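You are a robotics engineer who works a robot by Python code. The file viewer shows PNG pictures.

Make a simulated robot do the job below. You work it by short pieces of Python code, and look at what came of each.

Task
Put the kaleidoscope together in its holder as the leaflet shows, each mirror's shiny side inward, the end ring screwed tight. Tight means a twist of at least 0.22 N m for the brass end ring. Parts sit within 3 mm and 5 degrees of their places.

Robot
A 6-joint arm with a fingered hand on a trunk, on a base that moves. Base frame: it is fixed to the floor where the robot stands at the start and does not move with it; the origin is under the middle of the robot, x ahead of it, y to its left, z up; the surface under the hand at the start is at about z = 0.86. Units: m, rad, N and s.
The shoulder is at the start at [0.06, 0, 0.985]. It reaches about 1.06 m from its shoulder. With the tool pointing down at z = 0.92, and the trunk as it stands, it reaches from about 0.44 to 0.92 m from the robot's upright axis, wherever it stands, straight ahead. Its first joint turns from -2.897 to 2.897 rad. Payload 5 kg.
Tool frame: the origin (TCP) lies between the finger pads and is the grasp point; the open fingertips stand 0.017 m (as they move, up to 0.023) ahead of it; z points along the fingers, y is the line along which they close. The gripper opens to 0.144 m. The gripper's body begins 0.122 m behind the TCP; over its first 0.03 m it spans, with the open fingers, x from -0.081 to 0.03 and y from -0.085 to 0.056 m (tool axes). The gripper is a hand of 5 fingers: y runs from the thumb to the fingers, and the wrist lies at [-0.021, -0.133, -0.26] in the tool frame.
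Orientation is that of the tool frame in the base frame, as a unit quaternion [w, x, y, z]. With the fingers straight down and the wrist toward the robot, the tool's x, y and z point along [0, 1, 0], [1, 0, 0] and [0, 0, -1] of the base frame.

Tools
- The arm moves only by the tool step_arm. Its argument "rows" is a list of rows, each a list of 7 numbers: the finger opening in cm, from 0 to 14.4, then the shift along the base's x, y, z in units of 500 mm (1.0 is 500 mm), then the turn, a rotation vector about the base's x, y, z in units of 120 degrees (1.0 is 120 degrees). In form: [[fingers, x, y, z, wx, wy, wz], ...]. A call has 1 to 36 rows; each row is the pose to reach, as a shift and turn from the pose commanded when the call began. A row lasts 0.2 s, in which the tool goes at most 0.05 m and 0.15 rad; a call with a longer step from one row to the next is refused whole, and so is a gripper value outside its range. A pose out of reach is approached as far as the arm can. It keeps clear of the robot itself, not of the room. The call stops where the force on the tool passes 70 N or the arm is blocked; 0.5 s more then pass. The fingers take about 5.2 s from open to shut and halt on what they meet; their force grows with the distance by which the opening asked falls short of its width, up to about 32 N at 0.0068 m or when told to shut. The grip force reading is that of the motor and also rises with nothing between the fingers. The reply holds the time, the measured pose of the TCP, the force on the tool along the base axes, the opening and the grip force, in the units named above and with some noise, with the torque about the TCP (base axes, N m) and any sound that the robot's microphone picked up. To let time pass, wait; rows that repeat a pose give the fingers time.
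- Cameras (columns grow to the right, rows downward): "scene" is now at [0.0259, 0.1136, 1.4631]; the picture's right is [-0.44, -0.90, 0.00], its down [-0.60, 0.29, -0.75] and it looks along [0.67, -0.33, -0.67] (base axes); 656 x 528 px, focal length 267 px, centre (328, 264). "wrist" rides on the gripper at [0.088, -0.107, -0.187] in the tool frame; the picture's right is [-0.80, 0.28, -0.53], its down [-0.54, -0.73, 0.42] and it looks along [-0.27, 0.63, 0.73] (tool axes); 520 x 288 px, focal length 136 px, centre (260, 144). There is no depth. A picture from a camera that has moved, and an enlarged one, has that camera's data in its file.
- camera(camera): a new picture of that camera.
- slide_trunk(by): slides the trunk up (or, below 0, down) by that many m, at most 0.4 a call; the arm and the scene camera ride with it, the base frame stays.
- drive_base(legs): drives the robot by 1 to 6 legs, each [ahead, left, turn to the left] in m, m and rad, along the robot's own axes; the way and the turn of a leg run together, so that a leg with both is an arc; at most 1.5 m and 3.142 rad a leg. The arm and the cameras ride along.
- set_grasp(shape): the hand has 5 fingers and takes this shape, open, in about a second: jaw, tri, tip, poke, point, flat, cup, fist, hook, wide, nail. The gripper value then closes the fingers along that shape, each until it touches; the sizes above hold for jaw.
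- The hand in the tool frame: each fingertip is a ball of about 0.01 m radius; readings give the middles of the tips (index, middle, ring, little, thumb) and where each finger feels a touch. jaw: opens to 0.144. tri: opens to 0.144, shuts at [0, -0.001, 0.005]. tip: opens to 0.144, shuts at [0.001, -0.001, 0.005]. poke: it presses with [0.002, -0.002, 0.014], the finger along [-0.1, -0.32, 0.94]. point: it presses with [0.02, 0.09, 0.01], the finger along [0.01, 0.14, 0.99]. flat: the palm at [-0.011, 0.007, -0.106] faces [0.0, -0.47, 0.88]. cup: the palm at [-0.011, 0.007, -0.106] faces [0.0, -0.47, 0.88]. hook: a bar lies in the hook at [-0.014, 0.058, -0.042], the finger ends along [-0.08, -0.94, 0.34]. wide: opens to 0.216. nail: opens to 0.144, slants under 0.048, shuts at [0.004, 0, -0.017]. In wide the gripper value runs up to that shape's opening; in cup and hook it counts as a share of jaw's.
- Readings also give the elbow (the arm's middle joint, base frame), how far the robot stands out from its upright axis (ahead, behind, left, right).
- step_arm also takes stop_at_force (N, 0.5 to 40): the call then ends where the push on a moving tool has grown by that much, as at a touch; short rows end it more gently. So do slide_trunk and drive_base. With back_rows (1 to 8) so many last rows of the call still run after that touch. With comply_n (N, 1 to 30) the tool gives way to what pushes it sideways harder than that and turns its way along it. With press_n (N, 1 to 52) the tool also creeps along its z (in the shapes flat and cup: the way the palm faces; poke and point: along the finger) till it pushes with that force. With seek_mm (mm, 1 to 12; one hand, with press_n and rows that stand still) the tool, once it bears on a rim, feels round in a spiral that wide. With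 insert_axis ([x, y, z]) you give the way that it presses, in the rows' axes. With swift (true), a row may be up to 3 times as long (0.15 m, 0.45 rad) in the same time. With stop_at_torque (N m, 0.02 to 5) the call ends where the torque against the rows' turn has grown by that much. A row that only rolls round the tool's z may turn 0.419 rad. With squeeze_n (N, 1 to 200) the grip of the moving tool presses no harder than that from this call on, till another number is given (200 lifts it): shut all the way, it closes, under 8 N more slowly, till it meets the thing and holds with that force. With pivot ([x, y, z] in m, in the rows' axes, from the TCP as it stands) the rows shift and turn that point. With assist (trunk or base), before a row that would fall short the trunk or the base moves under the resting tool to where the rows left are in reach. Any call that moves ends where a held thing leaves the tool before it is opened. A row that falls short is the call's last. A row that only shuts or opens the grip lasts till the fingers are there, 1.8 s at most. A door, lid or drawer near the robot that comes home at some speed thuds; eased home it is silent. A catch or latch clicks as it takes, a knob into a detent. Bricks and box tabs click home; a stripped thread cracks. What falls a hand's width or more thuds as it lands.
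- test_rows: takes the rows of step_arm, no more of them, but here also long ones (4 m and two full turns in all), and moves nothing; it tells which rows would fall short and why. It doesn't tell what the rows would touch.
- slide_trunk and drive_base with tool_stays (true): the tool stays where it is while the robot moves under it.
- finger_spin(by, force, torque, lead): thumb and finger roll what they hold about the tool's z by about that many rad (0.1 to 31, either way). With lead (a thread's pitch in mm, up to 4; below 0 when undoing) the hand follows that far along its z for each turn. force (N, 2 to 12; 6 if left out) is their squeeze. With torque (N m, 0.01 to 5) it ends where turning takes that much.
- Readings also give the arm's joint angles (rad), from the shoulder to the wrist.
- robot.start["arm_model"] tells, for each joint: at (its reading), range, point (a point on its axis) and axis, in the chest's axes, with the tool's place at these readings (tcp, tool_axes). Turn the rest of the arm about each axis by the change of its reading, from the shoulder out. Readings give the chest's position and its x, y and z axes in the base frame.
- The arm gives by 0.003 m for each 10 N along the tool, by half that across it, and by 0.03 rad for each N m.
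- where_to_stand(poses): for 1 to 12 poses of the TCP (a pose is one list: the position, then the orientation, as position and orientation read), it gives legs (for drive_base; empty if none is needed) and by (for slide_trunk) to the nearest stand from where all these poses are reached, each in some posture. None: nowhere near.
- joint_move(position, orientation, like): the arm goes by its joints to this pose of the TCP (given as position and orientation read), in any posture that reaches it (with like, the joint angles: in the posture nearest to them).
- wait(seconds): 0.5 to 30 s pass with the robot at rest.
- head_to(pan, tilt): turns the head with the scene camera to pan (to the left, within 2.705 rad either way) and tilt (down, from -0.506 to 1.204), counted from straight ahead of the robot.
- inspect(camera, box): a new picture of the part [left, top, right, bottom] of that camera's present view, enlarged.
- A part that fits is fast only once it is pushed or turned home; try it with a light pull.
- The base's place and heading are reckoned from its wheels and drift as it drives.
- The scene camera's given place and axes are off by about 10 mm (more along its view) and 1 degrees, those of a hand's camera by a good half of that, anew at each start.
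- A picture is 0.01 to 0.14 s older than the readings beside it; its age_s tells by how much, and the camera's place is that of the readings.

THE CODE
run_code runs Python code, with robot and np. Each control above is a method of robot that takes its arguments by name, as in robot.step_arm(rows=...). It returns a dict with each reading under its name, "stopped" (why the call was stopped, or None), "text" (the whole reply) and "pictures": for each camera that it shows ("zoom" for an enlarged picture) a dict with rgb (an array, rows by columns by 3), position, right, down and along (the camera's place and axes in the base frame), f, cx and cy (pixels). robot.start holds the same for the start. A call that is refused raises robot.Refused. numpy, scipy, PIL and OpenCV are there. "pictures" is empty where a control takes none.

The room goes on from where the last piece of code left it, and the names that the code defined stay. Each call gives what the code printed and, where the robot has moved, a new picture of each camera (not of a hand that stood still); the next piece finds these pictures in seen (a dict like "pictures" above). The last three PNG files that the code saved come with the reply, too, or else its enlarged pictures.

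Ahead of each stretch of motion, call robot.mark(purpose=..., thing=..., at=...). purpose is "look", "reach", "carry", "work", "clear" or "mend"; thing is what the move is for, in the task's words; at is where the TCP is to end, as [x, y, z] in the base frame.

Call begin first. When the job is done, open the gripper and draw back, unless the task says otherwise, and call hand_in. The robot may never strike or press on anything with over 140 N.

Request:
begin()

```text
The code runs in /workdir/runs/start0.
time_s: 0.0
position: [0.5139, -0.1578, 1.2021]
orientation: [0.001, 0.707, 0.708, 0.0]
force: [0.2, -0.8, 0.7]
torque: [-0.02, -0.01, -0.04]
finger_gap: 0.1438
grip_force: 0.1
shape: jaw
fingertips: [[0.0086, 0.0804, 0.0054], [-0.0161, 0.0824, 0.0058], [-0.0401, 0.0826, 0.0001], [-0.0614, 0.0798, -0.0266], [0.0001, -0.0827, 0.0029]]
joint angles: [0.513, -0.182, 0.0, 1.545, -0.093, 1.438, -0.951]
elbow: [0.0403, 0.0082, 1.34]
trunk travel left (down, up): [-0.394, 0.196]
robot x, y, heading: [-0.0022, -0.0007, 0.001]
stands out: [0.622, 0.319, 0.319, 0.319]
chest position: [-0.0008, 0.0001, 0.9846]
chest axes: [[1.0, 0.0, -0.0004], [0.0, 1.0, 0.0], [0.0004, 0.0, 1.0]]
head pan, tilt: [-0.459, 0.728]
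at 0 s; pictures: scene, wrist
```

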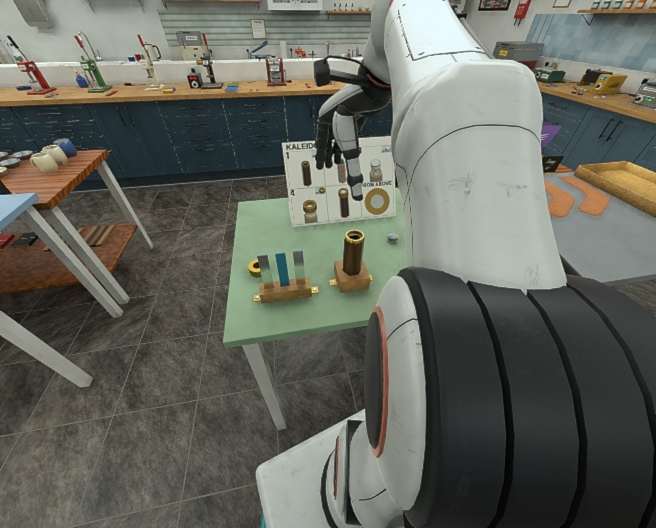

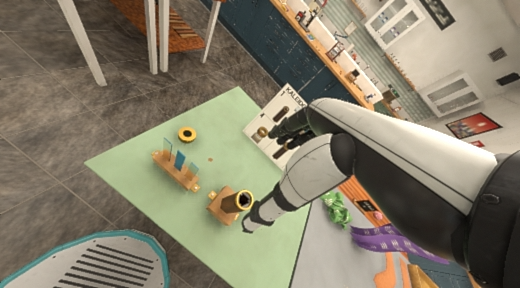

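```python
from PIL import Image
import json
def sv(p,name):
    Image.fromarray(np.asarray(p['rgb']).astype(np.uint8)).save(name)
print(robot.start.keys())
print(robot.start['arm_model'])
for k,p in robot.start['pictures'].items():
    print(k,{a:b for a,b in p.items() if a!='rgb'})
r=robot.inspect(camera='scene',box=[275,130,405,235]); z1=r['pictures']['zoom']; sv(z1,'a.png')
print(r['text'], z1['rgb'].shape, {a:b for a,b in z1.items() if a!='rgb'})
r=robot.inspect(camera='scene',box=[235,235,335,315]); z2=r['pictures']['zoom']; sv(z2,'b.png')
r=robot.inspect(camera='scene',box=[315,220,415,300]); z3=r['pictures']['zoom']; sv(z3,'c.png')
```

```text
dict_keys(['stopped', 'text', 'time_s', 'position', 'orientation', 'force', 'torque', 'finger_gap', 'grip_force', 'shape', 'fingertips', 'joint angles', 'elbow', 'trunk travel left (down, up)', 'robot x, y, heading', 'stands out', 'chest position', 'chest axes', 'head pan, tilt', 'pictures', 'arm_model'])
{'at': [0.51348, -0.18134, 0.0, 1.54479, -0.09233, 1.43902, -0.95155], 'range': [[-2.86234, 2.86234], [-1.46608, 2.05949], [0.0, 0.0], [0.03491, 2.56563], [-2.86234, 2.86234], [-2.86234, 2.86234], [-3.00197, 3.00197]], 'point': [[0.0597, 0.0, -0.1714], [0.0596, 0.0, 0.0003], [0.0429, 0.0094, 0.1046], [0.0374, 0.0124, 0.3552], [0.1423, -0.0468, 0.4206], [0.3801, -0.1809, 0.4781], [0.4222, -0.1809, 0.4222]], 'axis': [[0.0004, 0.0, -1.0], [0.4912, 0.8711, 0.0002], [0.0, 0.0, 0.0], [0.4912, 0.8711, 0.0002], [0.8523, -0.4807, 0.2062], [0.8641, 0.5026, 0.0253], [0.6022, -0.0001, -0.7984]], 'slides': [False, False, False, False, False, False, False], 'tcp': [0.5135, -0.1596, 0.218], 'tool_axes': [[0.0, 1.0, -0.0001], [1.0, 0.0, 0.0005], [0.0005, -0.0001, -1.0]]}
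scene {'position': array([0.0259, 0.1136, 1.4631]), 'right': array([-4.434e-01, -8.963e-01,  2.000e-04]), 'down': array([-0.5963,  0.2948, -0.7467]), 'along': array([ 0.6692, -0.3312, -0.6652]), 'f': 266.8, 'cx': 328.0, 'cy': 264.0, 'age_s': 0.053}
wrist {'position': array([ 0.4062, -0.0725,  1.3884]), 'right': array([ 0.2835, -0.7973,  0.5328]), 'down': array([-0.7256, -0.5415, -0.4244]), 'along': array([ 0.6269, -0.2664, -0.7321]), 'f': 135.9, 'cx': 260.0, 'cy': 144.0, 'age_s': 0.046}
5.03 times; it has an f, cx and cy of its own (528, 656, 3) {'position': array([0.0259, 0.1136, 1.4631]), 'right': array([-4.434e-01, -8.963e-01,  2.000e-04]), 'down': array([-0.5963,  0.2948, -0.7467]), 'along': array([ 0.6692, -0.3312, -0.6652]), 'f': 1341.6, 'cx': 267.7, 'cy': 673.8, 'age_s': 0.053}
at 0 s; pictures: a.png, b.png, c.png
```

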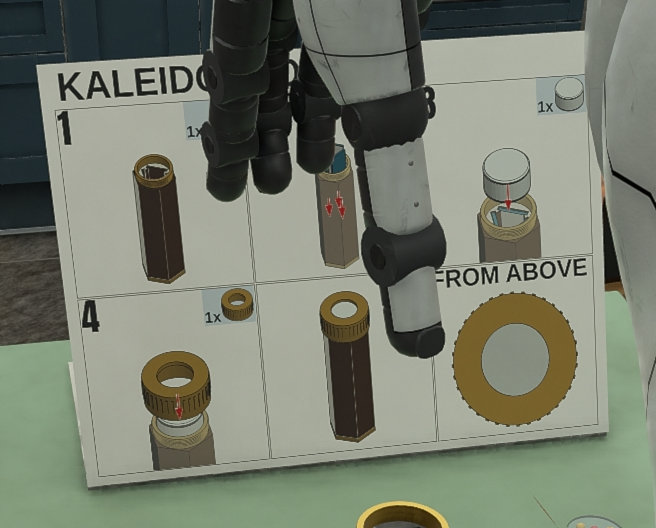

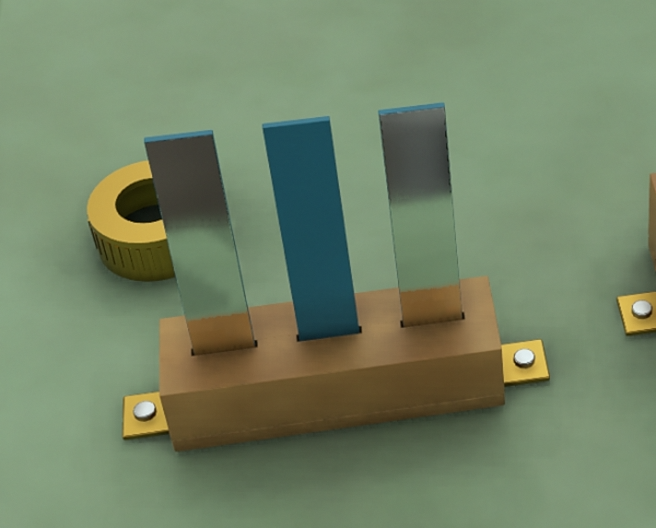

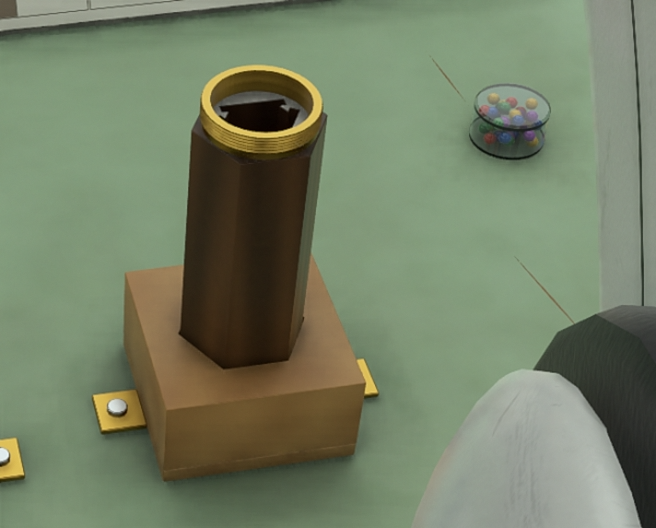

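```python
r=robot.inspect(camera='wrist',box=[235,75,345,185]); w1=r['pictures']['zoom']; sv(w1,'a.png'); print(r['text'])
r=robot.inspect(camera='wrist',box=[195,177,281,225]); w2=r['pictures']['zoom']; sv(w2,'b.png'); print(r['text'])
r=robot.inspect(camera='wrist',box=[125,120,240,200]); w3=r['pictures']['zoom']; sv(w3,'c.png'); print(r['text'])
```

```text
2.62 times; it has an f, cx and cy of its own
6.00 times; it has an f, cx and cy of its own
3.60 times; it has an f, cx and cy of its own
at 0 s; pictures: a.png, b.png, c.png
```

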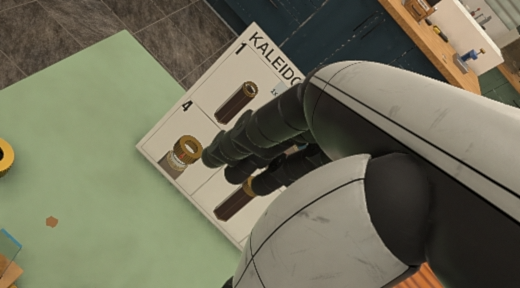

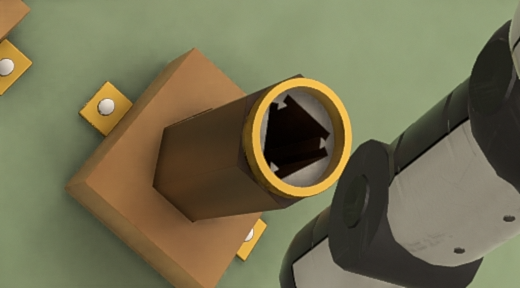

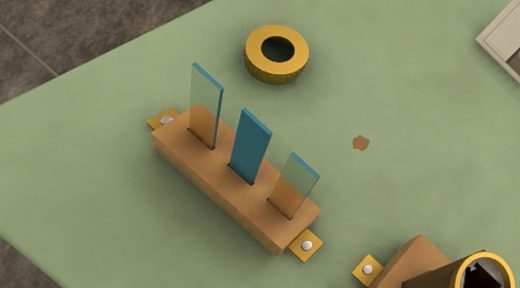

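```python
import cv2
from scipy.spatial.transform import Rotation as Rot
np.set_printoptions(precision=4,suppress=True,linewidth=150)
def ray(p,u,v):
    d=np.array(p['along'])+np.array(p['right'])*(u-p['cx'])/p['f']+np.array(p['down'])*(v-p['cy'])/p['f']
    return np.array(p['position']),d/np.linalg.norm(d)
def onz(p,u,v,z):
    o,d=ray(p,u,v); return o+d*(z-o[2])/d[2]
def proj(p,X):
    d=np.array(X)-np.array(p['position'])
    zc=d@np.array(p['along'])
    return np.stack([p['cx']+p['f']*(d@np.array(p['right']))/zc,p['cy']+p['f']*(d@np.array(p['down']))/zc],-1)
def tri(obs):
    A=np.zeros((3,3));b=np.zeros(3);rs=[]
    for p,u,v in obs:
        o,d=ray(p,u,v);M=np.eye(3)-np.outer(d,d);A+=M;b+=M@o;rs.append((o,M))
    X=np.linalg.solve(A,b)
    return X,[round(float(np.linalg.norm(M@(X-o))),4) for o,M in rs]
def crop(p,box,s,name,grid=20,gamma=1.0):
    l,t,r_,b=box
    im=np.asarray(p['rgb']).astype(np.uint8)[t:b,l:r_]
    if gamma!=1.0: im=(255*(im/255.)**gamma).astype(np.uint8)
    im=cv2.resize(im,None,fx=s,fy=s,interpolation=cv2.INTER_CUBIC).copy()
    if grid:
        for x in range((l//grid+1)*grid,r_,grid):
            X=int((x-l)*s); cv2.line(im,(X,0),(X,8),(255,0,0),1); cv2.putText(im,str(x),(X-12,20),0,0.4,(255,0,0),1)
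        for y in range((t//grid+1)*grid,b,grid):
            Y=int((y-t)*s); cv2.line(im,(0,Y),(8,Y),(255,0,0),1); cv2.putText(im,str(y),(10,Y+4),0,0.4,(255,0,0),1)
    Image.fromarray(im).save(name)
def zoom(cam,box):
    return robot.inspect(camera=cam,box=[int(round(x)) for x in box])['pictures']['zoom']
S0=robot.start['pictures']['scene'];W0=robot.start['pictures']['wrist']
crop(z3,[180,50,350,180],5,'a.png',gamma=0.7)
crop(w2,[225,65,375,215],5,'b.png',gamma=0.7)
z4=zoom('scene',[280,140,380,210]); crop(z4,[0,0,656,528],1.5,'c.png',grid=0)
```

```text
at 0 s; pictures: a.png, b.png, c.png
```

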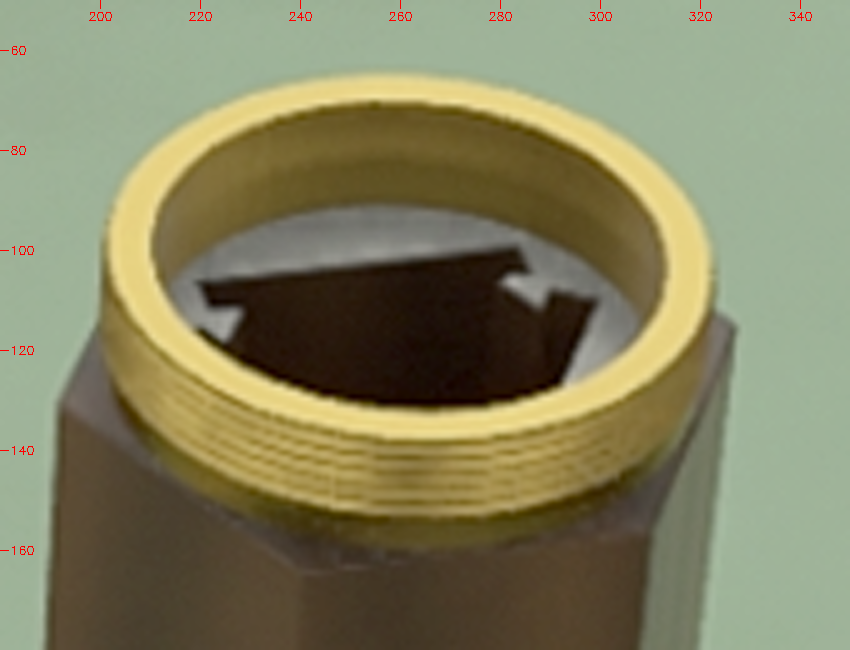

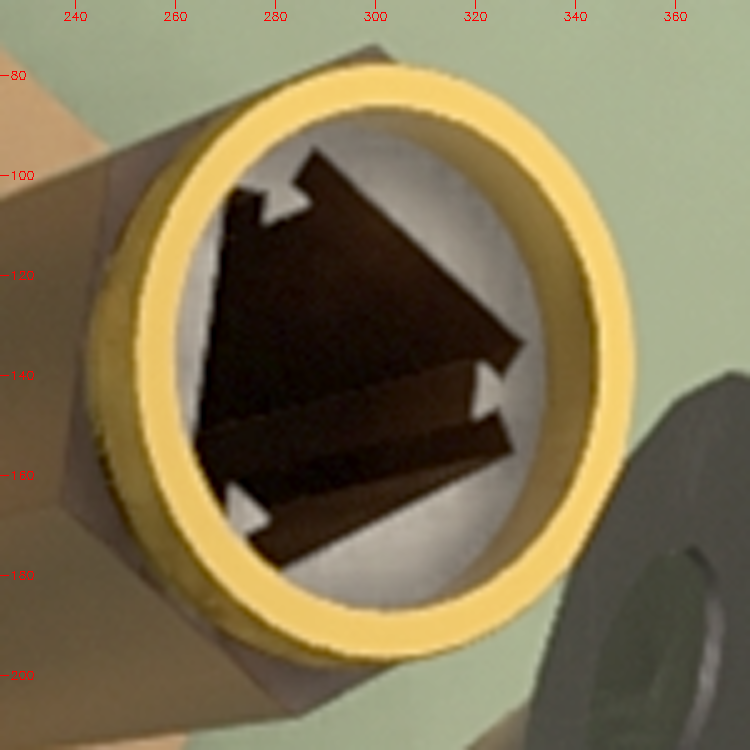

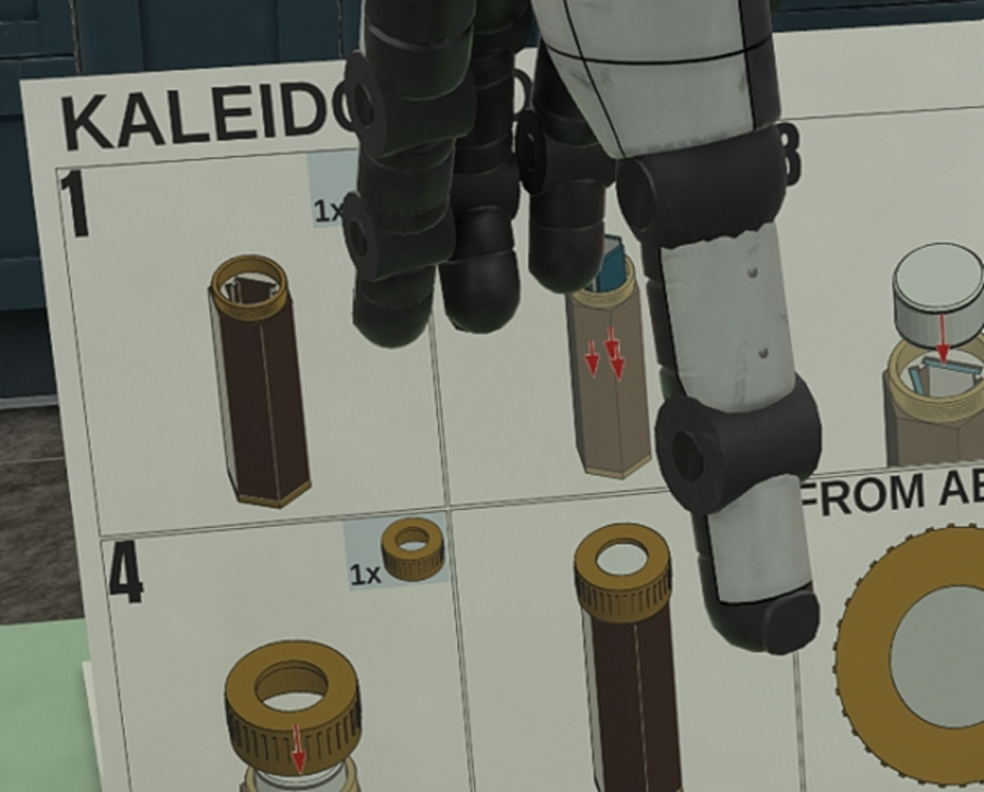

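```python
pairs={'m1L':((145,137),(194,64)),'m1R':((213,131),(222,88)),'m2L':((263,124.5),(246,108.5)),'m2R':((330,118.5),(271,132)),
'm3L':((379,110.5),(293,152.5)),'m3R':((444,104),(318.5,177)),'s1':((145,410),(167,121)),'s2':((524,357),(307,245)),'s3':((641,309),(368,270))}
for k,(a,b) in pairs.items(): print(k,tri([(z2,*a),(w3,*b)]))
print('rim',tri([(z3,261.5,101),(w2,302,137.5)]))
print('ring',tri([(z2,152,201),(w3,277.5,49)]))
print('g1',tri([(z3,219.5,106.5),(w2,288,94.5)]))
print('g2',tri([(z3,283.5,99.3),(w2,330,133.5)]))
print('g3',tri([(z3,299.5,109.5),(w2,328,155)]))
print('hold',tri([(z3,125,272),(w2,194,48)]),tri([(z3,165,409),(w2,82,180)]),tri([(z3,165,480),(w2,66,186)]))
crop(z2,[120,90,470,370],3,'a.png')
crop(w3,[140,20,340,260],4,'b.png')
```

```text
m1L (array([0.5618, 0.0395, 1.0307]), [0.0072, 0.0072])
m1R (array([0.5563, 0.0156, 1.0298]), [0.006, 0.006])
m2L (array([ 0.5525, -0.0038,  1.0289]), [0.0067, 0.0067])
m2R (array([ 0.5454, -0.0274,  1.0293]), [0.0052, 0.0052])
m3L (array([ 0.5399, -0.0465,  1.0306]), [0.0059, 0.0059])
m3R (array([ 0.5328, -0.0703,  1.0311]), [0.0053, 0.0053])
s1 (array([0.5661, 0.0648, 0.8825]), [0.0071, 0.0071])
s2 (array([ 0.5247, -0.0962,  0.882 ]), [0.0056, 0.0056])
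s3 (array([ 0.5282, -0.157 ,  0.8829]), [0.0054, 0.0054])
rim (array([ 0.5107, -0.2091,  1.0516]), [0.0033, 0.0033])
ring (array([0.6686, 0.0306, 0.9087]), [0.0057, 0.0057])
g1 (array([ 0.528 , -0.2003,  1.0405]), [0.0034, 0.0034])
g2 (array([ 0.5213, -0.2264,  1.0402]), [0.0029, 0.0029])
g3 (array([ 0.5127, -0.229 ,  1.0399]), [0.003, 0.003])
hold (array([ 0.5652, -0.1784,  0.9289]), [0.0041, 0.0041]) (array([ 0.483 , -0.1562,  0.9236]), [0.0047, 0.0047]) (array([ 0.4851, -0.159 ,  0.8748]), [0.0047, 0.0047])
at 0 s; pictures: a.png, b.png
```

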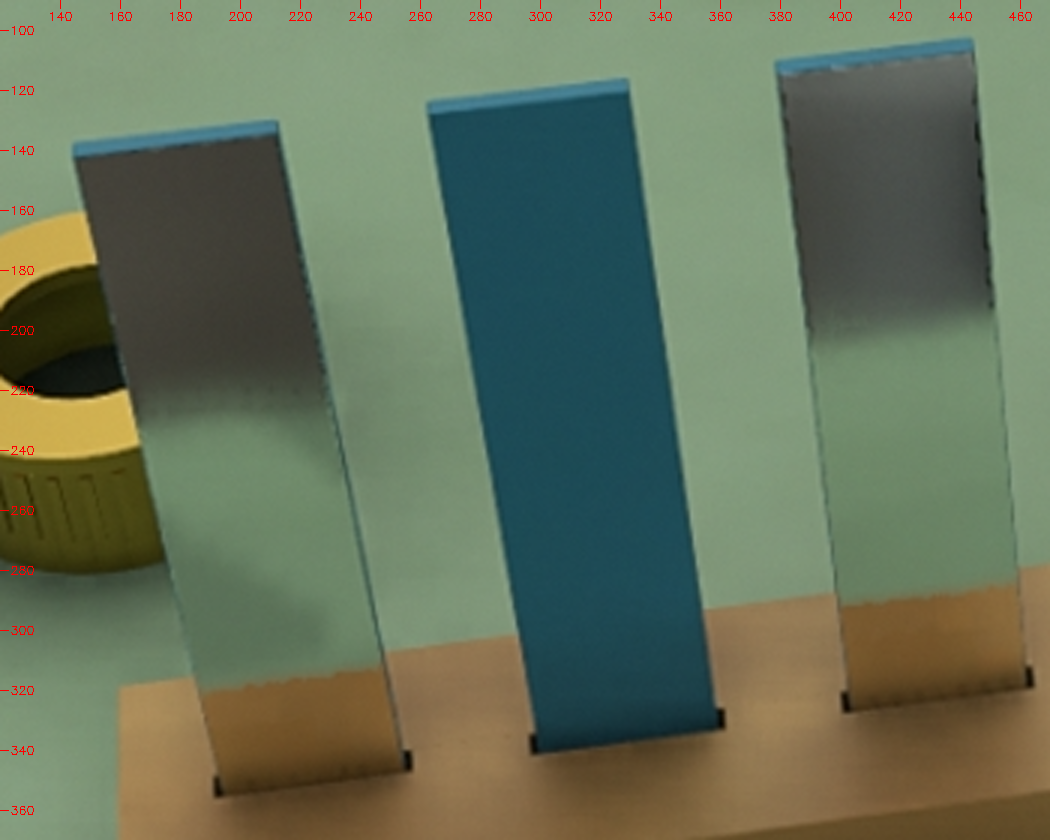

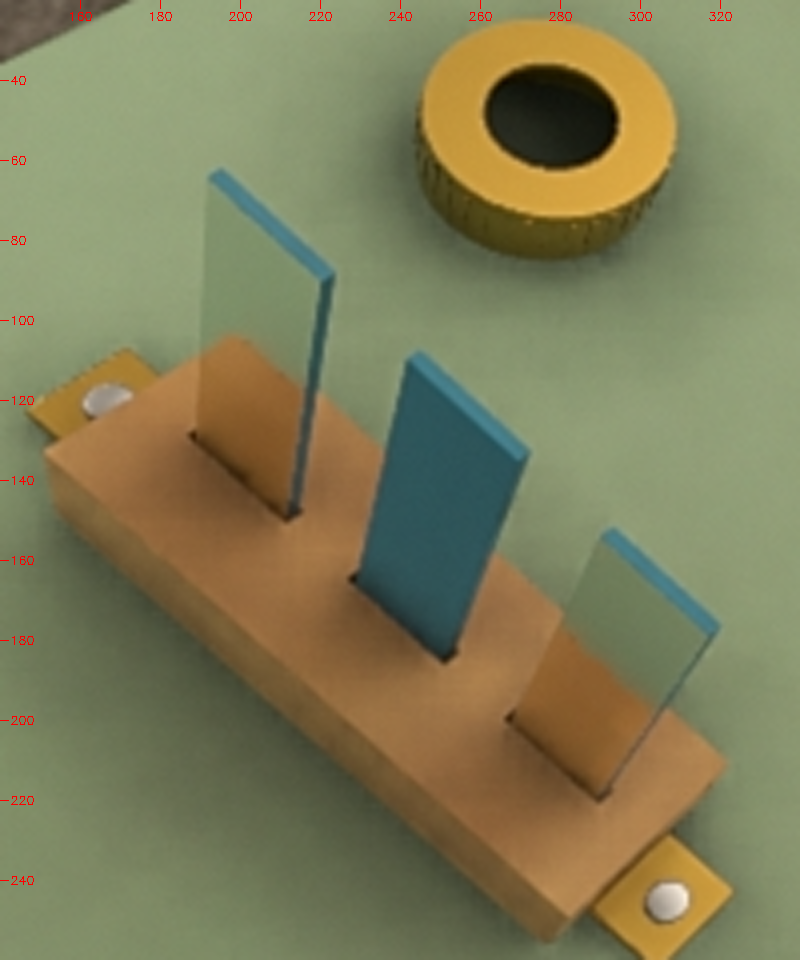

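```python
import pickle,time
CAM={'scene':(656,528,266.8,328.,264.),'wrist':(520,288,135.9,260.,144.)}
def mosaic(cam,box,s=6):
    W,H,f,cx,cy=CAM[cam]
    l,t,r_,b=[int(round(x)) for x in box]
    l=max(l,0);t=max(t,0);r_=min(r_,W);b=min(b,H)
    tw,th=W//s,H//s
    nx=max(1,int(np.ceil((r_-l-4)/(tw-4))));ny=max(1,int(np.ceil((b-t-4)/(th-4))))
    F=f*s;CX=(cx-l)*s;CY=(cy-t)*s
    acc=np.zeros(((b-t)*s,(r_-l)*s,3));wt=np.zeros(acc.shape[:2]);ps=[]
    for x in (np.linspace(l,r_-tw,nx) if nx>1 else [(l+r_-tw)/2]):
        for y in (np.linspace(t,b-th,ny) if ny>1 else [(t+b-th)/2]):
            x0=int(np.clip(round(x),0,W-tw));y0=int(np.clip(round(y),0,H-th))
            p=zoom(cam,[x0,y0,x0+tw,y0+th]);ps.append(p)
            k=F/p['f']
            M=np.array([[k,0,CX-k*p['cx']+0.5*k-0.5],[0,k,CY-k*p['cy']+0.5*k-0.5]])
            im=np.asarray(p['rgb']).astype(np.float32);h,w=im.shape[:2]
            ww=np.minimum.outer(np.minimum(np.arange(h),np.arange(h)[::-1]),np.minimum(np.arange(w),np.arange(w)[::-1])).astype(np.float32)+0.01
            a=cv2.warpAffine(im,M,acc.shape[1::-1],flags=cv2.INTER_CUBIC,borderMode=cv2.BORDER_REPLICATE);m=cv2.warpAffine(ww,M,acc.shape[1::-1])
            acc+=a*m[...,None];wt+=m
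    out={k:np.mean([p[k] for p in ps],0) for k in ['position','right','down','along']}
    out.update(rgb=np.clip(acc/np.maximum(wt,1e-6)[...,None],0,255).astype(np.uint8),f=F,cx=CX,cy=CY,cam=cam,sd=np.std([p['position'] for p in ps],0))
    return out
V={}
V['s0']=mosaic('scene',[215,130,420,355]); V['w0']=mosaic('wrist',[135,95,320,245])
print(V['s0']['sd'],V['w0']['sd'])
sv(V['s0'],'a.png');sv(V['w0'],'b.png')
r=robot.camera(camera='wrist');print(r.keys(),r['text'])
def Ryaw(deg):
    return Rot.from_euler('z',deg,degrees=True)*Rot.from_matrix(np.array([[0,1,0],[1,0,0],[0,0,-1.]]).T)
def quat(R): q=R.as_quat(); return [float(q[3]),*map(float,q[:3])]
def Rq(q): return Rot.from_quat([q[1],q[2],q[3],q[0]])
p0=np.array(robot.start['position']);R0=Rq(robot.start['orientation'])
def row(g,p,R,pb,Rb): return [float(g),*map(float,(np.array(p)-pb)/0.5),*map(float,(R*Rb.inv()).as_rotvec()/np.radians(120))]
for nm,seq in {'m':[((0.536,-0.058,1.01),-15),((0.56,0.03,1.01),-15),((0.56,0.03,1.22),-15),((0.51,-0.21,1.22),45),((0.51,-0.21,1.22),105),((0.51,-0.21,1.05),105)],
  'ring':[((0.67,0.03,1.1),0),((0.67,0.03,0.88),0)],'cell':[((0.62,-0.4,1.1),0),((0.62,-0.4,0.88),0)]}.items():
    print(nm,robot.test_rows(rows=[row(5,p,Ryaw(y),p0,R0) for p,y in seq])['text'])
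```

```text
[0. 0. 0.] [0. 0. 0.]
dict_keys(['stopped', 'text', 'taken', 'pictures']) taken
m would fall short: row 5, 6 (row 5: joint 5 at its end (1 is at the shoulder); short by 0.002 m and 0.611 rad; another posture of the arm reaches the last pose; with assist the robot looks for a place from which the rows are in reach)
fingertips at the last pose, as now bent (base frame): [[0.481, -0.136, 1.046], [0.504, -0.128, 1.044], [0.526, -0.122, 1.05], [0.548, -0.119, 1.076], [0.531, -0.292, 1.048]]
ring every row is in reach
fingertips at the last pose, as now bent (base frame): [[0.751, 0.037, 0.876], [0.752, 0.012, 0.874], [0.753, -0.011, 0.88], [0.75, -0.033, 0.906], [0.587, 0.028, 0.878]]
cell every row is in reach
fingertips at the last pose, as now bent (base frame): [[0.701, -0.393, 0.876], [0.702, -0.418, 0.874], [0.703, -0.441, 0.88], [0.7, -0.463, 0.906], [0.537, -0.402, 0.878]]
at 0 s; pictures: scene, wrist, a.png, b.png
```

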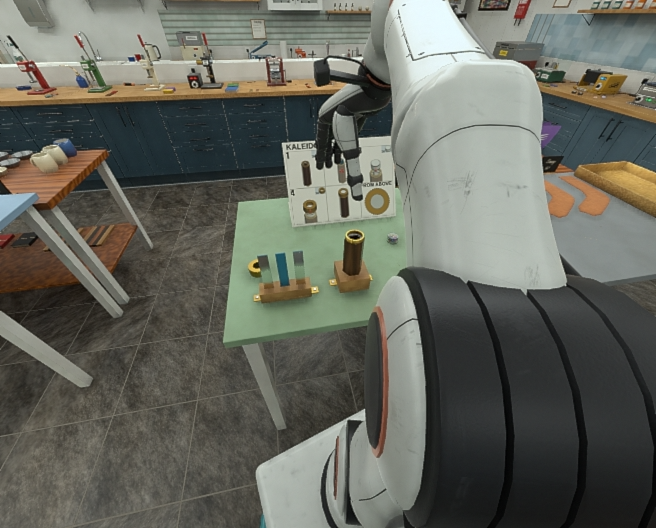

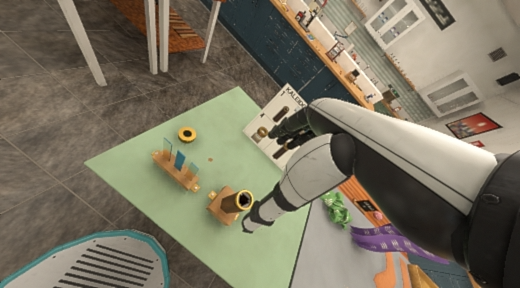

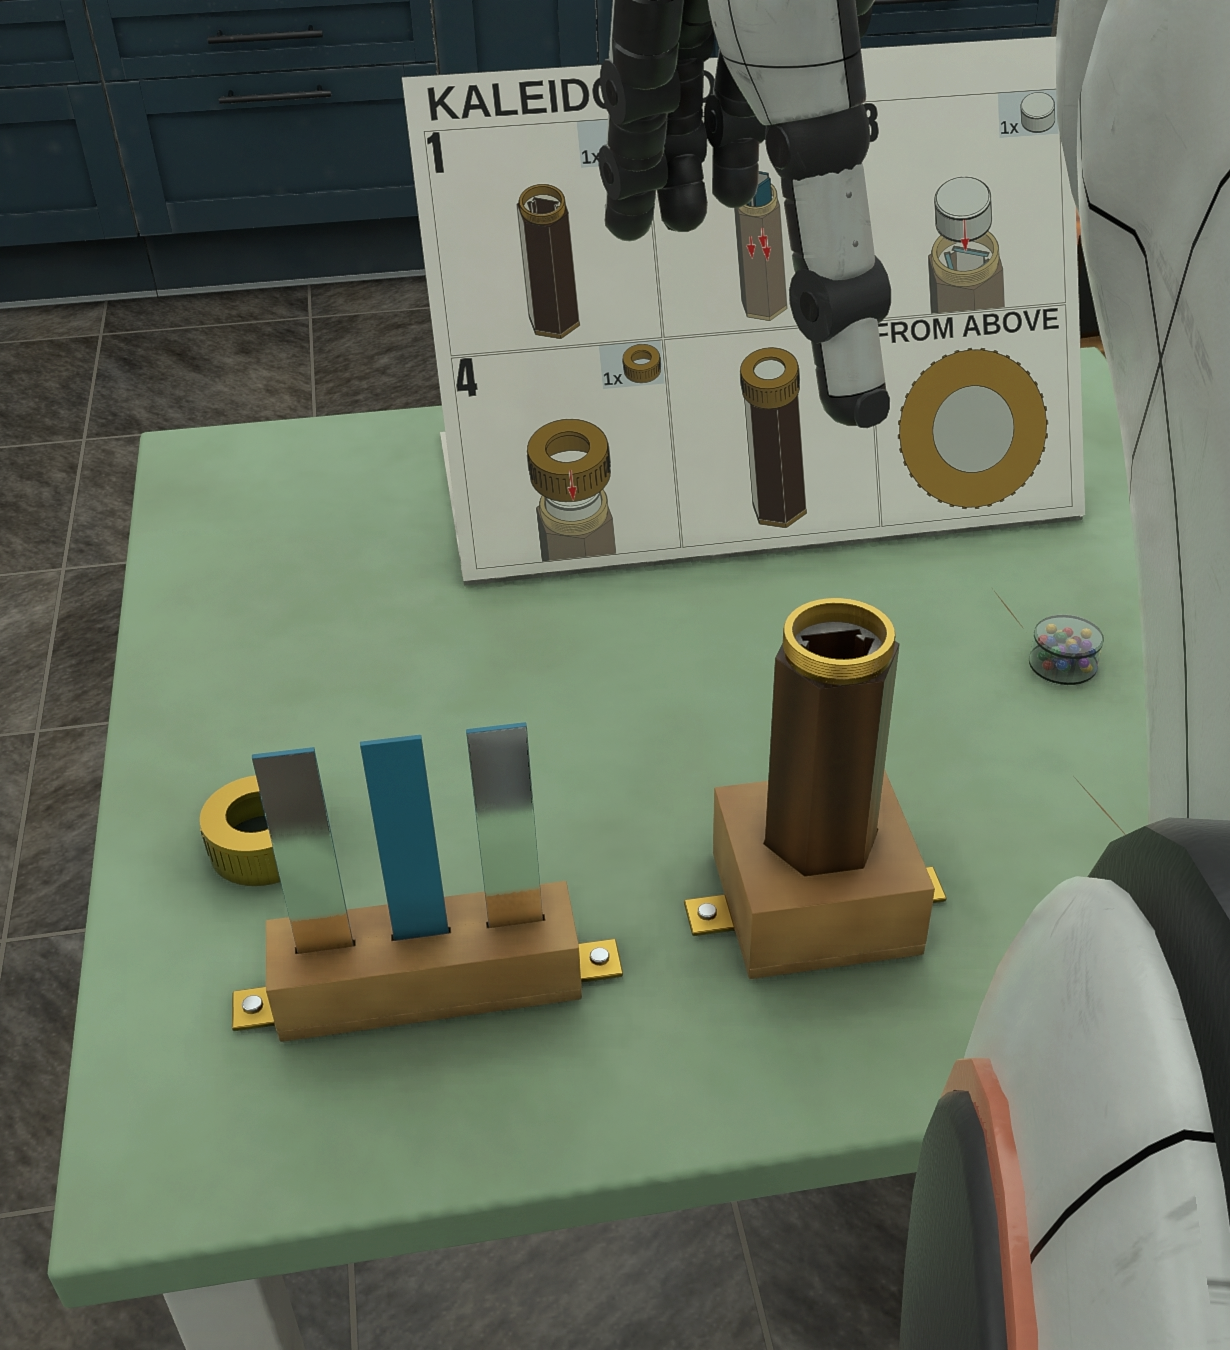

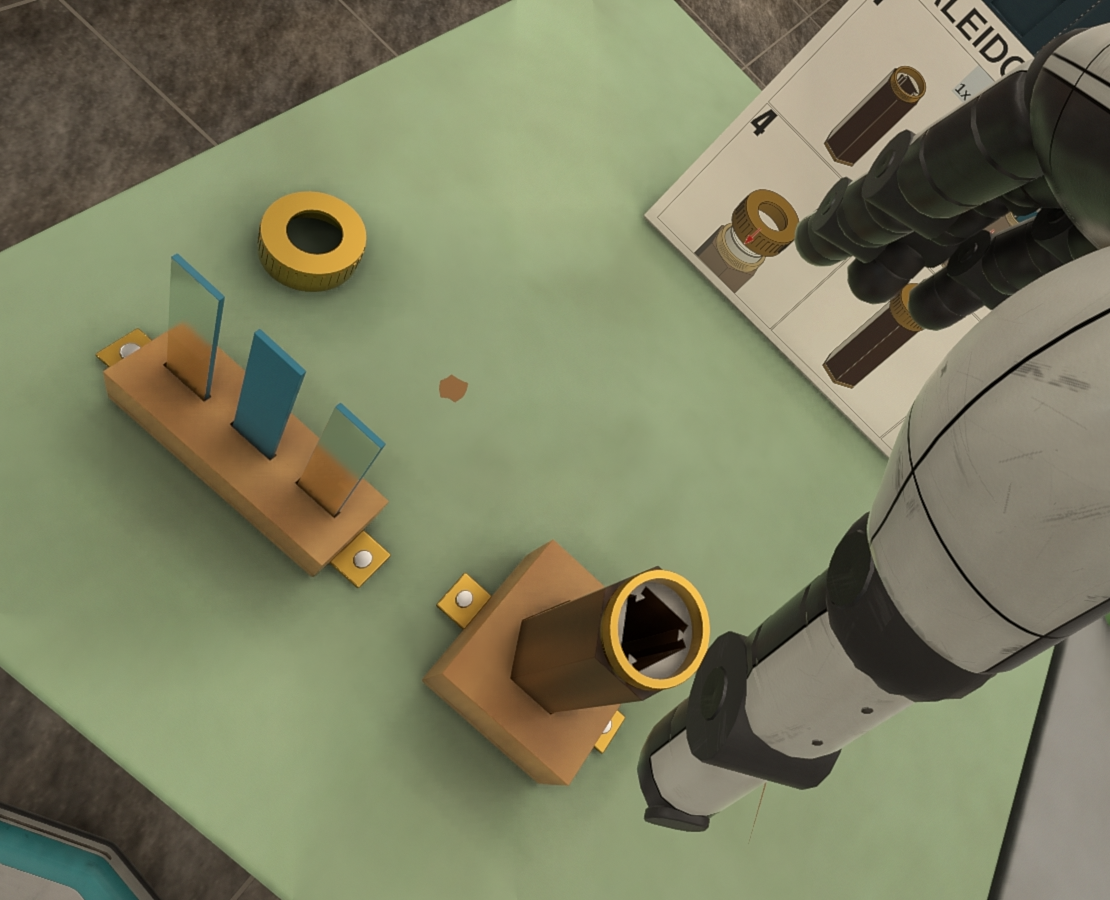

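```python
from scipy.optimize import least_squares
AM=robot.start['arm_model']
def fk(q,chest=np.array([0,0,0.9846]),allp=False):
    R=np.eye(3);t=np.zeros(3);pts=[]
    for i in range(7):
        a=np.array(AM['axis'][i]);P=np.array(AM['point'][i]);pts.append(R@P+t+chest)
        if np.linalg.norm(a)<0.5: continue
        Ri=Rot.from_rotvec(a/np.linalg.norm(a)*(q[i]-AM['at'][i])).as_matrix()
        t=R@(P-Ri@P)+t;R=R@Ri
    out=(R@np.array(AM['tcp'])+t+chest,R@np.array(AM['tool_axes']).T)
    return out+(pts,) if allp else out
idx=[0,1,3,4,5,6];lo=np.array(AM['range'])[idx,0];hi=np.array(AM['range'])[idx,1]
def ik(p,R,q0,chest=np.array([0,0,0.9846])):
    def f(x):
        q=np.zeros(7);q[idx]=x;P,M=fk(q,chest)
        return np.r_[P-p,0.3*Rot.from_matrix(M@R.as_matrix().T).as_rotvec()]
    s=least_squares(f,np.clip(np.array(q0)[idx],lo+1e-4,hi-1e-4),bounds=(lo,hi));q=np.zeros(7);q[idx]=s.x
    return q,np.linalg.norm(s.fun)
for P in [(0.51,-0.21,1.21),(0.51,-0.21,1.05),(0.55,-0.02,1.0),(0.55,-0.02,1.2)]:
    print(P)
    for sg in (-1,1):
        q=np.array(AM['at'])
        for y in range(0,181,15):
            q,e=ik(np.array(P),Ryaw(sg*y),q)
            pts=fk(q,allp=True)[2]
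            print(sg*y,np.round(q,2),round(e,4),np.round(pts[3],2),np.round(pts[5],2))
            if e>0.01:break
```

```text
(0.51, -0.21, 1.21)
0 [ 0.63 -0.11  0.    1.45 -0.06  1.51 -1.08] 0.0 [ 0.06 -0.    1.34] [ 0.38 -0.23  1.47]
-15 [ 0.55 -0.16  0.    1.51 -0.21  1.39 -0.71] 0.0 [0.04 0.01 1.34] [ 0.38 -0.2   1.47]
-30 [ 0.46 -0.19  0.    1.53 -0.43  1.36 -0.32] 0.0 [0.03 0.01 1.34] [ 0.38 -0.16  1.47]
-45 [ 0.37 -0.18  0.    1.53 -0.68  1.43  0.03] 0.0 [0.04 0.01 1.34] [ 0.4  -0.13  1.47]
-60 [ 0.28 -0.14  0.    1.49 -0.91  1.58  0.31] 0.0 [0.05 0.   1.34] [ 0.42 -0.11  1.47]
-75 [ 0.22 -0.07  0.    1.42 -1.12  1.78  0.5 ] 0.0 [ 0.07 -0.    1.34] [ 0.45 -0.09  1.47]
-90 [ 0.18  0.02  0.    1.32 -1.31  2.03  0.61] 0.0 [ 0.1  -0.01  1.34] [ 0.49 -0.08  1.47]
-105 [ 0.16  0.12  0.    1.2  -1.52  2.31  0.65] 0.0 [ 0.14 -0.01  1.33] [ 0.52 -0.08  1.47]
-120 [ 0.17  0.24  0.    1.05 -1.81  2.68  0.55] 0.0 [ 0.18 -0.02  1.32] [ 0.56 -0.08  1.47]
-135 [ 0.19  0.26  0.    1.06 -1.92  2.86  0.61] 0.025 [ 0.19 -0.02  1.32] [ 0.57 -0.1   1.46]
0 [ 0.63 -0.11  0.    1.45 -0.06  1.51 -1.08] 0.0 [ 0.06 -0.    1.34] [ 0.38 -0.23  1.47]
15 [ 0.68 -0.02  0.    1.37  0.    1.69 -1.44] 0.0 [ 0.08 -0.02  1.34] [ 0.39 -0.27  1.47]
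30 [ 0.71  0.07  0.    1.26 -0.01  1.9  -1.77] 0.0 [ 0.11 -0.04  1.33] [ 0.41 -0.3   1.47]
45 [ 0.71  0.19  0.    1.12 -0.1   2.16 -2.1 ] 0.0 [ 0.14 -0.07  1.33] [ 0.43 -0.32  1.47]
60 [ 0.7   0.31  0.    0.96 -0.28  2.47 -2.48] 0.0 [ 0.17 -0.09  1.31] [ 0.46 -0.34  1.47]
75 [ 0.67  0.4   0.    0.83 -0.61  2.86 -2.98] 0.0072 [ 0.2  -0.11  1.3 ] [ 0.49 -0.34  1.47]
90 [ 0.61  0.33  0.    0.96 -0.52  2.69 -3.  ] 0.0552 [ 0.19 -0.09  1.31] [ 0.5  -0.31  1.46]
(0.51, -0.21, 1.05)
0 [ 0.63 -0.16  0.    1.9   0.18  1.07 -1.11] 0.0 [0.04 0.01 1.34] [ 0.38 -0.23  1.31]
-15 [ 0.55 -0.22  0.    1.96 -0.    0.93 -0.66] 0.0 [0.03 0.02 1.34] [ 0.38 -0.2   1.31]
-30 [ 0.46 -0.25  0.    1.98 -0.29  0.89 -0.15] 0.0 [0.02 0.02 1.34] [ 0.38 -0.16  1.31]
-45 [ 0.37 -0.24  0.    1.97 -0.6   0.97  0.31] 0.0 [0.02 0.02 1.34] [ 0.4  -0.13  1.31]
-60 [ 0.28 -0.2   0.    1.93 -0.84  1.15  0.66] 0.0 [0.03 0.01 1.34] [ 0.42 -0.11  1.31]
-75 [ 0.22 -0.13  0.    1.87 -1.01  1.36  0.9 ] 0.0 [0.05 0.   1.34] [ 0.45 -0.09  1.31]
-90 [ 0.18 -0.04  0.    1.78 -1.13  1.59  1.06] 0.0 [ 0.08 -0.    1.34] [ 0.49 -0.08  1.31]
-105 [ 0.16  0.06  0.    1.67 -1.22  1.82  1.17] 0.0 [ 0.12 -0.01  1.34] [ 0.52 -0.08  1.31]
-120 [ 0.17  0.16  0.    1.55 -1.29  2.05  1.25] 0.0 [ 0.15 -0.02  1.33] [ 0.56 -0.08  1.31]
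-135 [ 0.19  0.26  0.    1.43 -1.38  2.3   1.29] 0.0 [ 0.18 -0.02  1.32] [ 0.59 -0.1   1.31]
-150 [ 0.22  0.35  0.    1.3  -1.49  2.56  1.29] 0.0 [ 0.21 -0.03  1.3 ] [ 0.61 -0.12  1.31]
-165 [ 0.26  0.42  0.    1.21 -1.65  2.86  1.24] 0.0028 [ 0.23 -0.05  1.29] [ 0.63 -0.15  1.31]
-180 [ 0.31  0.42  0.    1.22 -1.52  2.86  1.48] 0.0217 [ 0.23 -0.06  1.29] [ 0.62 -0.18  1.31]
0 [ 0.63 -0.16  0.    1.9   0.18  1.07 -1.11] 0.0 [0.04 0.01 1.34] [ 0.38 -0.23  1.31]
15 [ 0.68 -0.08  0.    1.82  0.24  1.26 -1.49] 0.0 [ 0.07 -0.01  1.34] [ 0.39 -0.27  1.31]
30 [ 0.71  0.01  0.    1.72  0.22  1.47 -1.82] 0.0 [ 0.09 -0.03  1.34] [ 0.41 -0.3   1.31]
45 [ 0.71  0.11  0.    1.61  0.14  1.69 -2.11] 0.0 [ 0.12 -0.05  1.33] [ 0.43 -0.32  1.31]
60 [ 0.7   0.21  0.    1.49  0.02  1.91 -2.4 ] 0.0 [ 0.15 -0.07  1.32] [ 0.46 -0.34  1.31]
75 [ 0.67  0.31  0.    1.36 -0.15  2.15 -2.7 ] 0.0 [ 0.17 -0.09  1.31] [ 0.5  -0.34  1.31]
90 [ 0.62  0.38  0.    1.26 -0.35  2.36 -3.  ] 0.0063 [ 0.2 -0.1  1.3] [ 0.53 -0.34  1.31]
105 [ 0.53  0.34  0.    1.32 -0.38  2.27 -3.  ] 0.0621 [ 0.19 -0.08  1.31] [ 0.55 -0.29  1.31]
(0.55, -0.02, 1.0)
0 [ 0.11 -0.24  0.    2.09 -0.08  0.75 -0.38] 0.0 [0.01 0.01 1.34] [ 0.42 -0.04  1.26]
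-15 [ 0.02 -0.25  0.    2.1  -0.44  0.78  0.18] 0.0 [0.01 0.   1.34] [ 0.42 -0.01  1.26]
-30 [-0.08 -0.22  0.    2.08 -0.74  0.92  0.62] 0.0 [ 0.02 -0.    1.34] [0.42 0.03 1.26]
-45 [-0.15 -0.16  0.    2.02 -0.94  1.13  0.92] 0.0 [ 0.04 -0.    1.34] [0.44 0.06 1.26]
-60 [-0.21 -0.08  0.    1.94 -1.06  1.36  1.12] 0.0 [0.07 0.   1.34] [0.46 0.08 1.26]
-75 [-0.23  0.01  0.    1.85 -1.14  1.58  1.25] 0.0 [0.1  0.01 1.34] [0.49 0.1  1.26]
-90 [-0.24  0.11  0.    1.73 -1.19  1.8   1.36] 0.0 [0.13 0.02 1.33] [0.53 0.11 1.26]
-105 [-0.22  0.2   0.    1.62 -1.24  2.02  1.43] 0.0 [0.17 0.02 1.32] [0.56 0.11 1.26]
-120 [-0.19  0.29  0.    1.5  -1.28  2.23  1.49] 0.0 [0.2  0.03 1.31] [0.6  0.11 1.26]
-135 [-0.16  0.38  0.    1.39 -1.33  2.45  1.54] 0.0 [0.22 0.03 1.3 ] [0.63 0.09 1.26]
-150 [-0.11  0.45  0.    1.29 -1.39  2.66  1.57] 0.0 [0.25 0.02 1.29] [0.65 0.07 1.26]
-165 [-0.06  0.49  0.    1.22 -1.44  2.86  1.61] 0.001 [0.26 0.01 1.28] [0.67 0.04 1.26]
-180 [-0.    0.5   0.    1.21 -1.3   2.86  1.85] 0.0072 [0.26 0.   1.28] [0.68 0.   1.26]
0 [ 0.11 -0.24  0.    2.09 -0.08  0.75 -0.38] 0.0 [0.01 0.01 1.34] [ 0.42 -0.04  1.26]
15 [ 0.2  -0.19  0.    2.05  0.19  0.85 -0.92] 0.0 [0.03 0.01 1.34] [ 0.43 -0.08  1.26]
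30 [ 0.27 -0.12  0.    1.99  0.31  1.03 -1.35] 0.0 [0.06 0.   1.34] [ 0.45 -0.11  1.26]
45 [ 0.3  -0.03  0.    1.9   0.32  1.24 -1.7 ] 0.0 [ 0.09 -0.01  1.34] [ 0.47 -0.13  1.26]
60 [ 0.32  0.06  0.    1.79  0.26  1.45 -2.  ] 0.0 [ 0.12 -0.02  1.34] [ 0.5  -0.15  1.26]
75 [ 0.31  0.16  0.    1.67  0.15  1.67 -2.27] 0.0 [ 0.15 -0.03  1.33] [ 0.54 -0.15  1.26]
90 [ 0.29  0.25  0.    1.55  0.01  1.89 -2.55] 0.0 [ 0.18 -0.04  1.32] [ 0.57 -0.15  1.26]
105 [ 0.26  0.34  0.    1.44 -0.16  2.1  -2.83] 0.0 [ 0.21 -0.04  1.31] [ 0.61 -0.14  1.26]
120 [ 0.19  0.37  0.    1.39 -0.3   2.2  -3.  ] 0.0236 [ 0.22 -0.03  1.3 ] [ 0.63 -0.11  1.26]
(0.55, -0.02, 1.2)
0 [ 0.11 -0.21  0.    1.57 -0.3   1.34 -0.5 ] 0.0 [0.03 0.   1.34] [ 0.42 -0.04  1.46]
-15 [ 0.02 -0.22  0.    1.58 -0.54  1.36 -0.12] 0.0 [0.02 0.   1.34] [ 0.42 -0.01  1.46]
-30 [-0.08 -0.19  0.    1.56 -0.79  1.47  0.2 ] 0.0 [ 0.03 -0.    1.34] [0.42 0.03 1.46]
-45 [-0.15 -0.13  0.    1.51 -1.01  1.65  0.44] 0.0 [ 0.05 -0.    1.34] [0.44 0.06 1.46]
-60 [-0.21 -0.05  0.    1.43 -1.21  1.88  0.6 ] 0.0 [0.08 0.   1.34] [0.46 0.08 1.46]
-75 [-0.23  0.04  0.    1.32 -1.39  2.13  0.69] 0.0 [0.11 0.01 1.34] [0.49 0.1  1.46]
-90 [-0.24  0.15  0.    1.19 -1.6   2.43  0.68] 0.0 [0.15 0.02 1.33] [0.53 0.11 1.46]
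-105 [-0.22  0.26  0.    1.05 -1.95  2.86  0.51] 0.0018 [0.19 0.03 1.32] [0.56 0.11 1.46]
-120 [-0.19  0.24  0.    1.12 -1.87  2.86  0.75] 0.0365 [0.18 0.02 1.32] [0.56 0.1  1.44]
0 [ 0.11 -0.21  0.    1.57 -0.3   1.34 -0.5 ] 0.0 [0.03 0.   1.34] [ 0.42 -0.04  1.46]
15 [ 0.2  -0.16  0.    1.54 -0.11  1.41 -0.89] 0.0 [0.04 0.   1.34] [ 0.43 -0.08  1.46]
30 [ 0.27 -0.1   0.    1.47 -0.    1.56 -1.26] 0.0 [ 0.06 -0.    1.34] [ 0.45 -0.11  1.46]
45 [ 0.3  -0.01  0.    1.37  0.02  1.76 -1.61] 0.0 [ 0.1  -0.01  1.34] [ 0.47 -0.13  1.46]
60 [ 0.32  0.1   0.    1.25 -0.02  1.99 -1.93] 0.0 [ 0.13 -0.02  1.33] [ 0.5  -0.15  1.46]
75 [ 0.31  0.21  0.    1.11 -0.15  2.25 -2.27] 0.0 [ 0.17 -0.03  1.32] [ 0.54 -0.15  1.46]
90 [ 0.29  0.33  0.    0.95 -0.38  2.6  -2.69] 0.0 [ 0.2  -0.04  1.31] [ 0.57 -0.15  1.46]
105 [ 0.25  0.35  0.    0.94 -0.56  2.76 -3.  ] 0.0243 [ 0.21 -0.04  1.3 ] [ 0.59 -0.13  1.45]
at 0 s; pictures: none, as the robot has not moved
```

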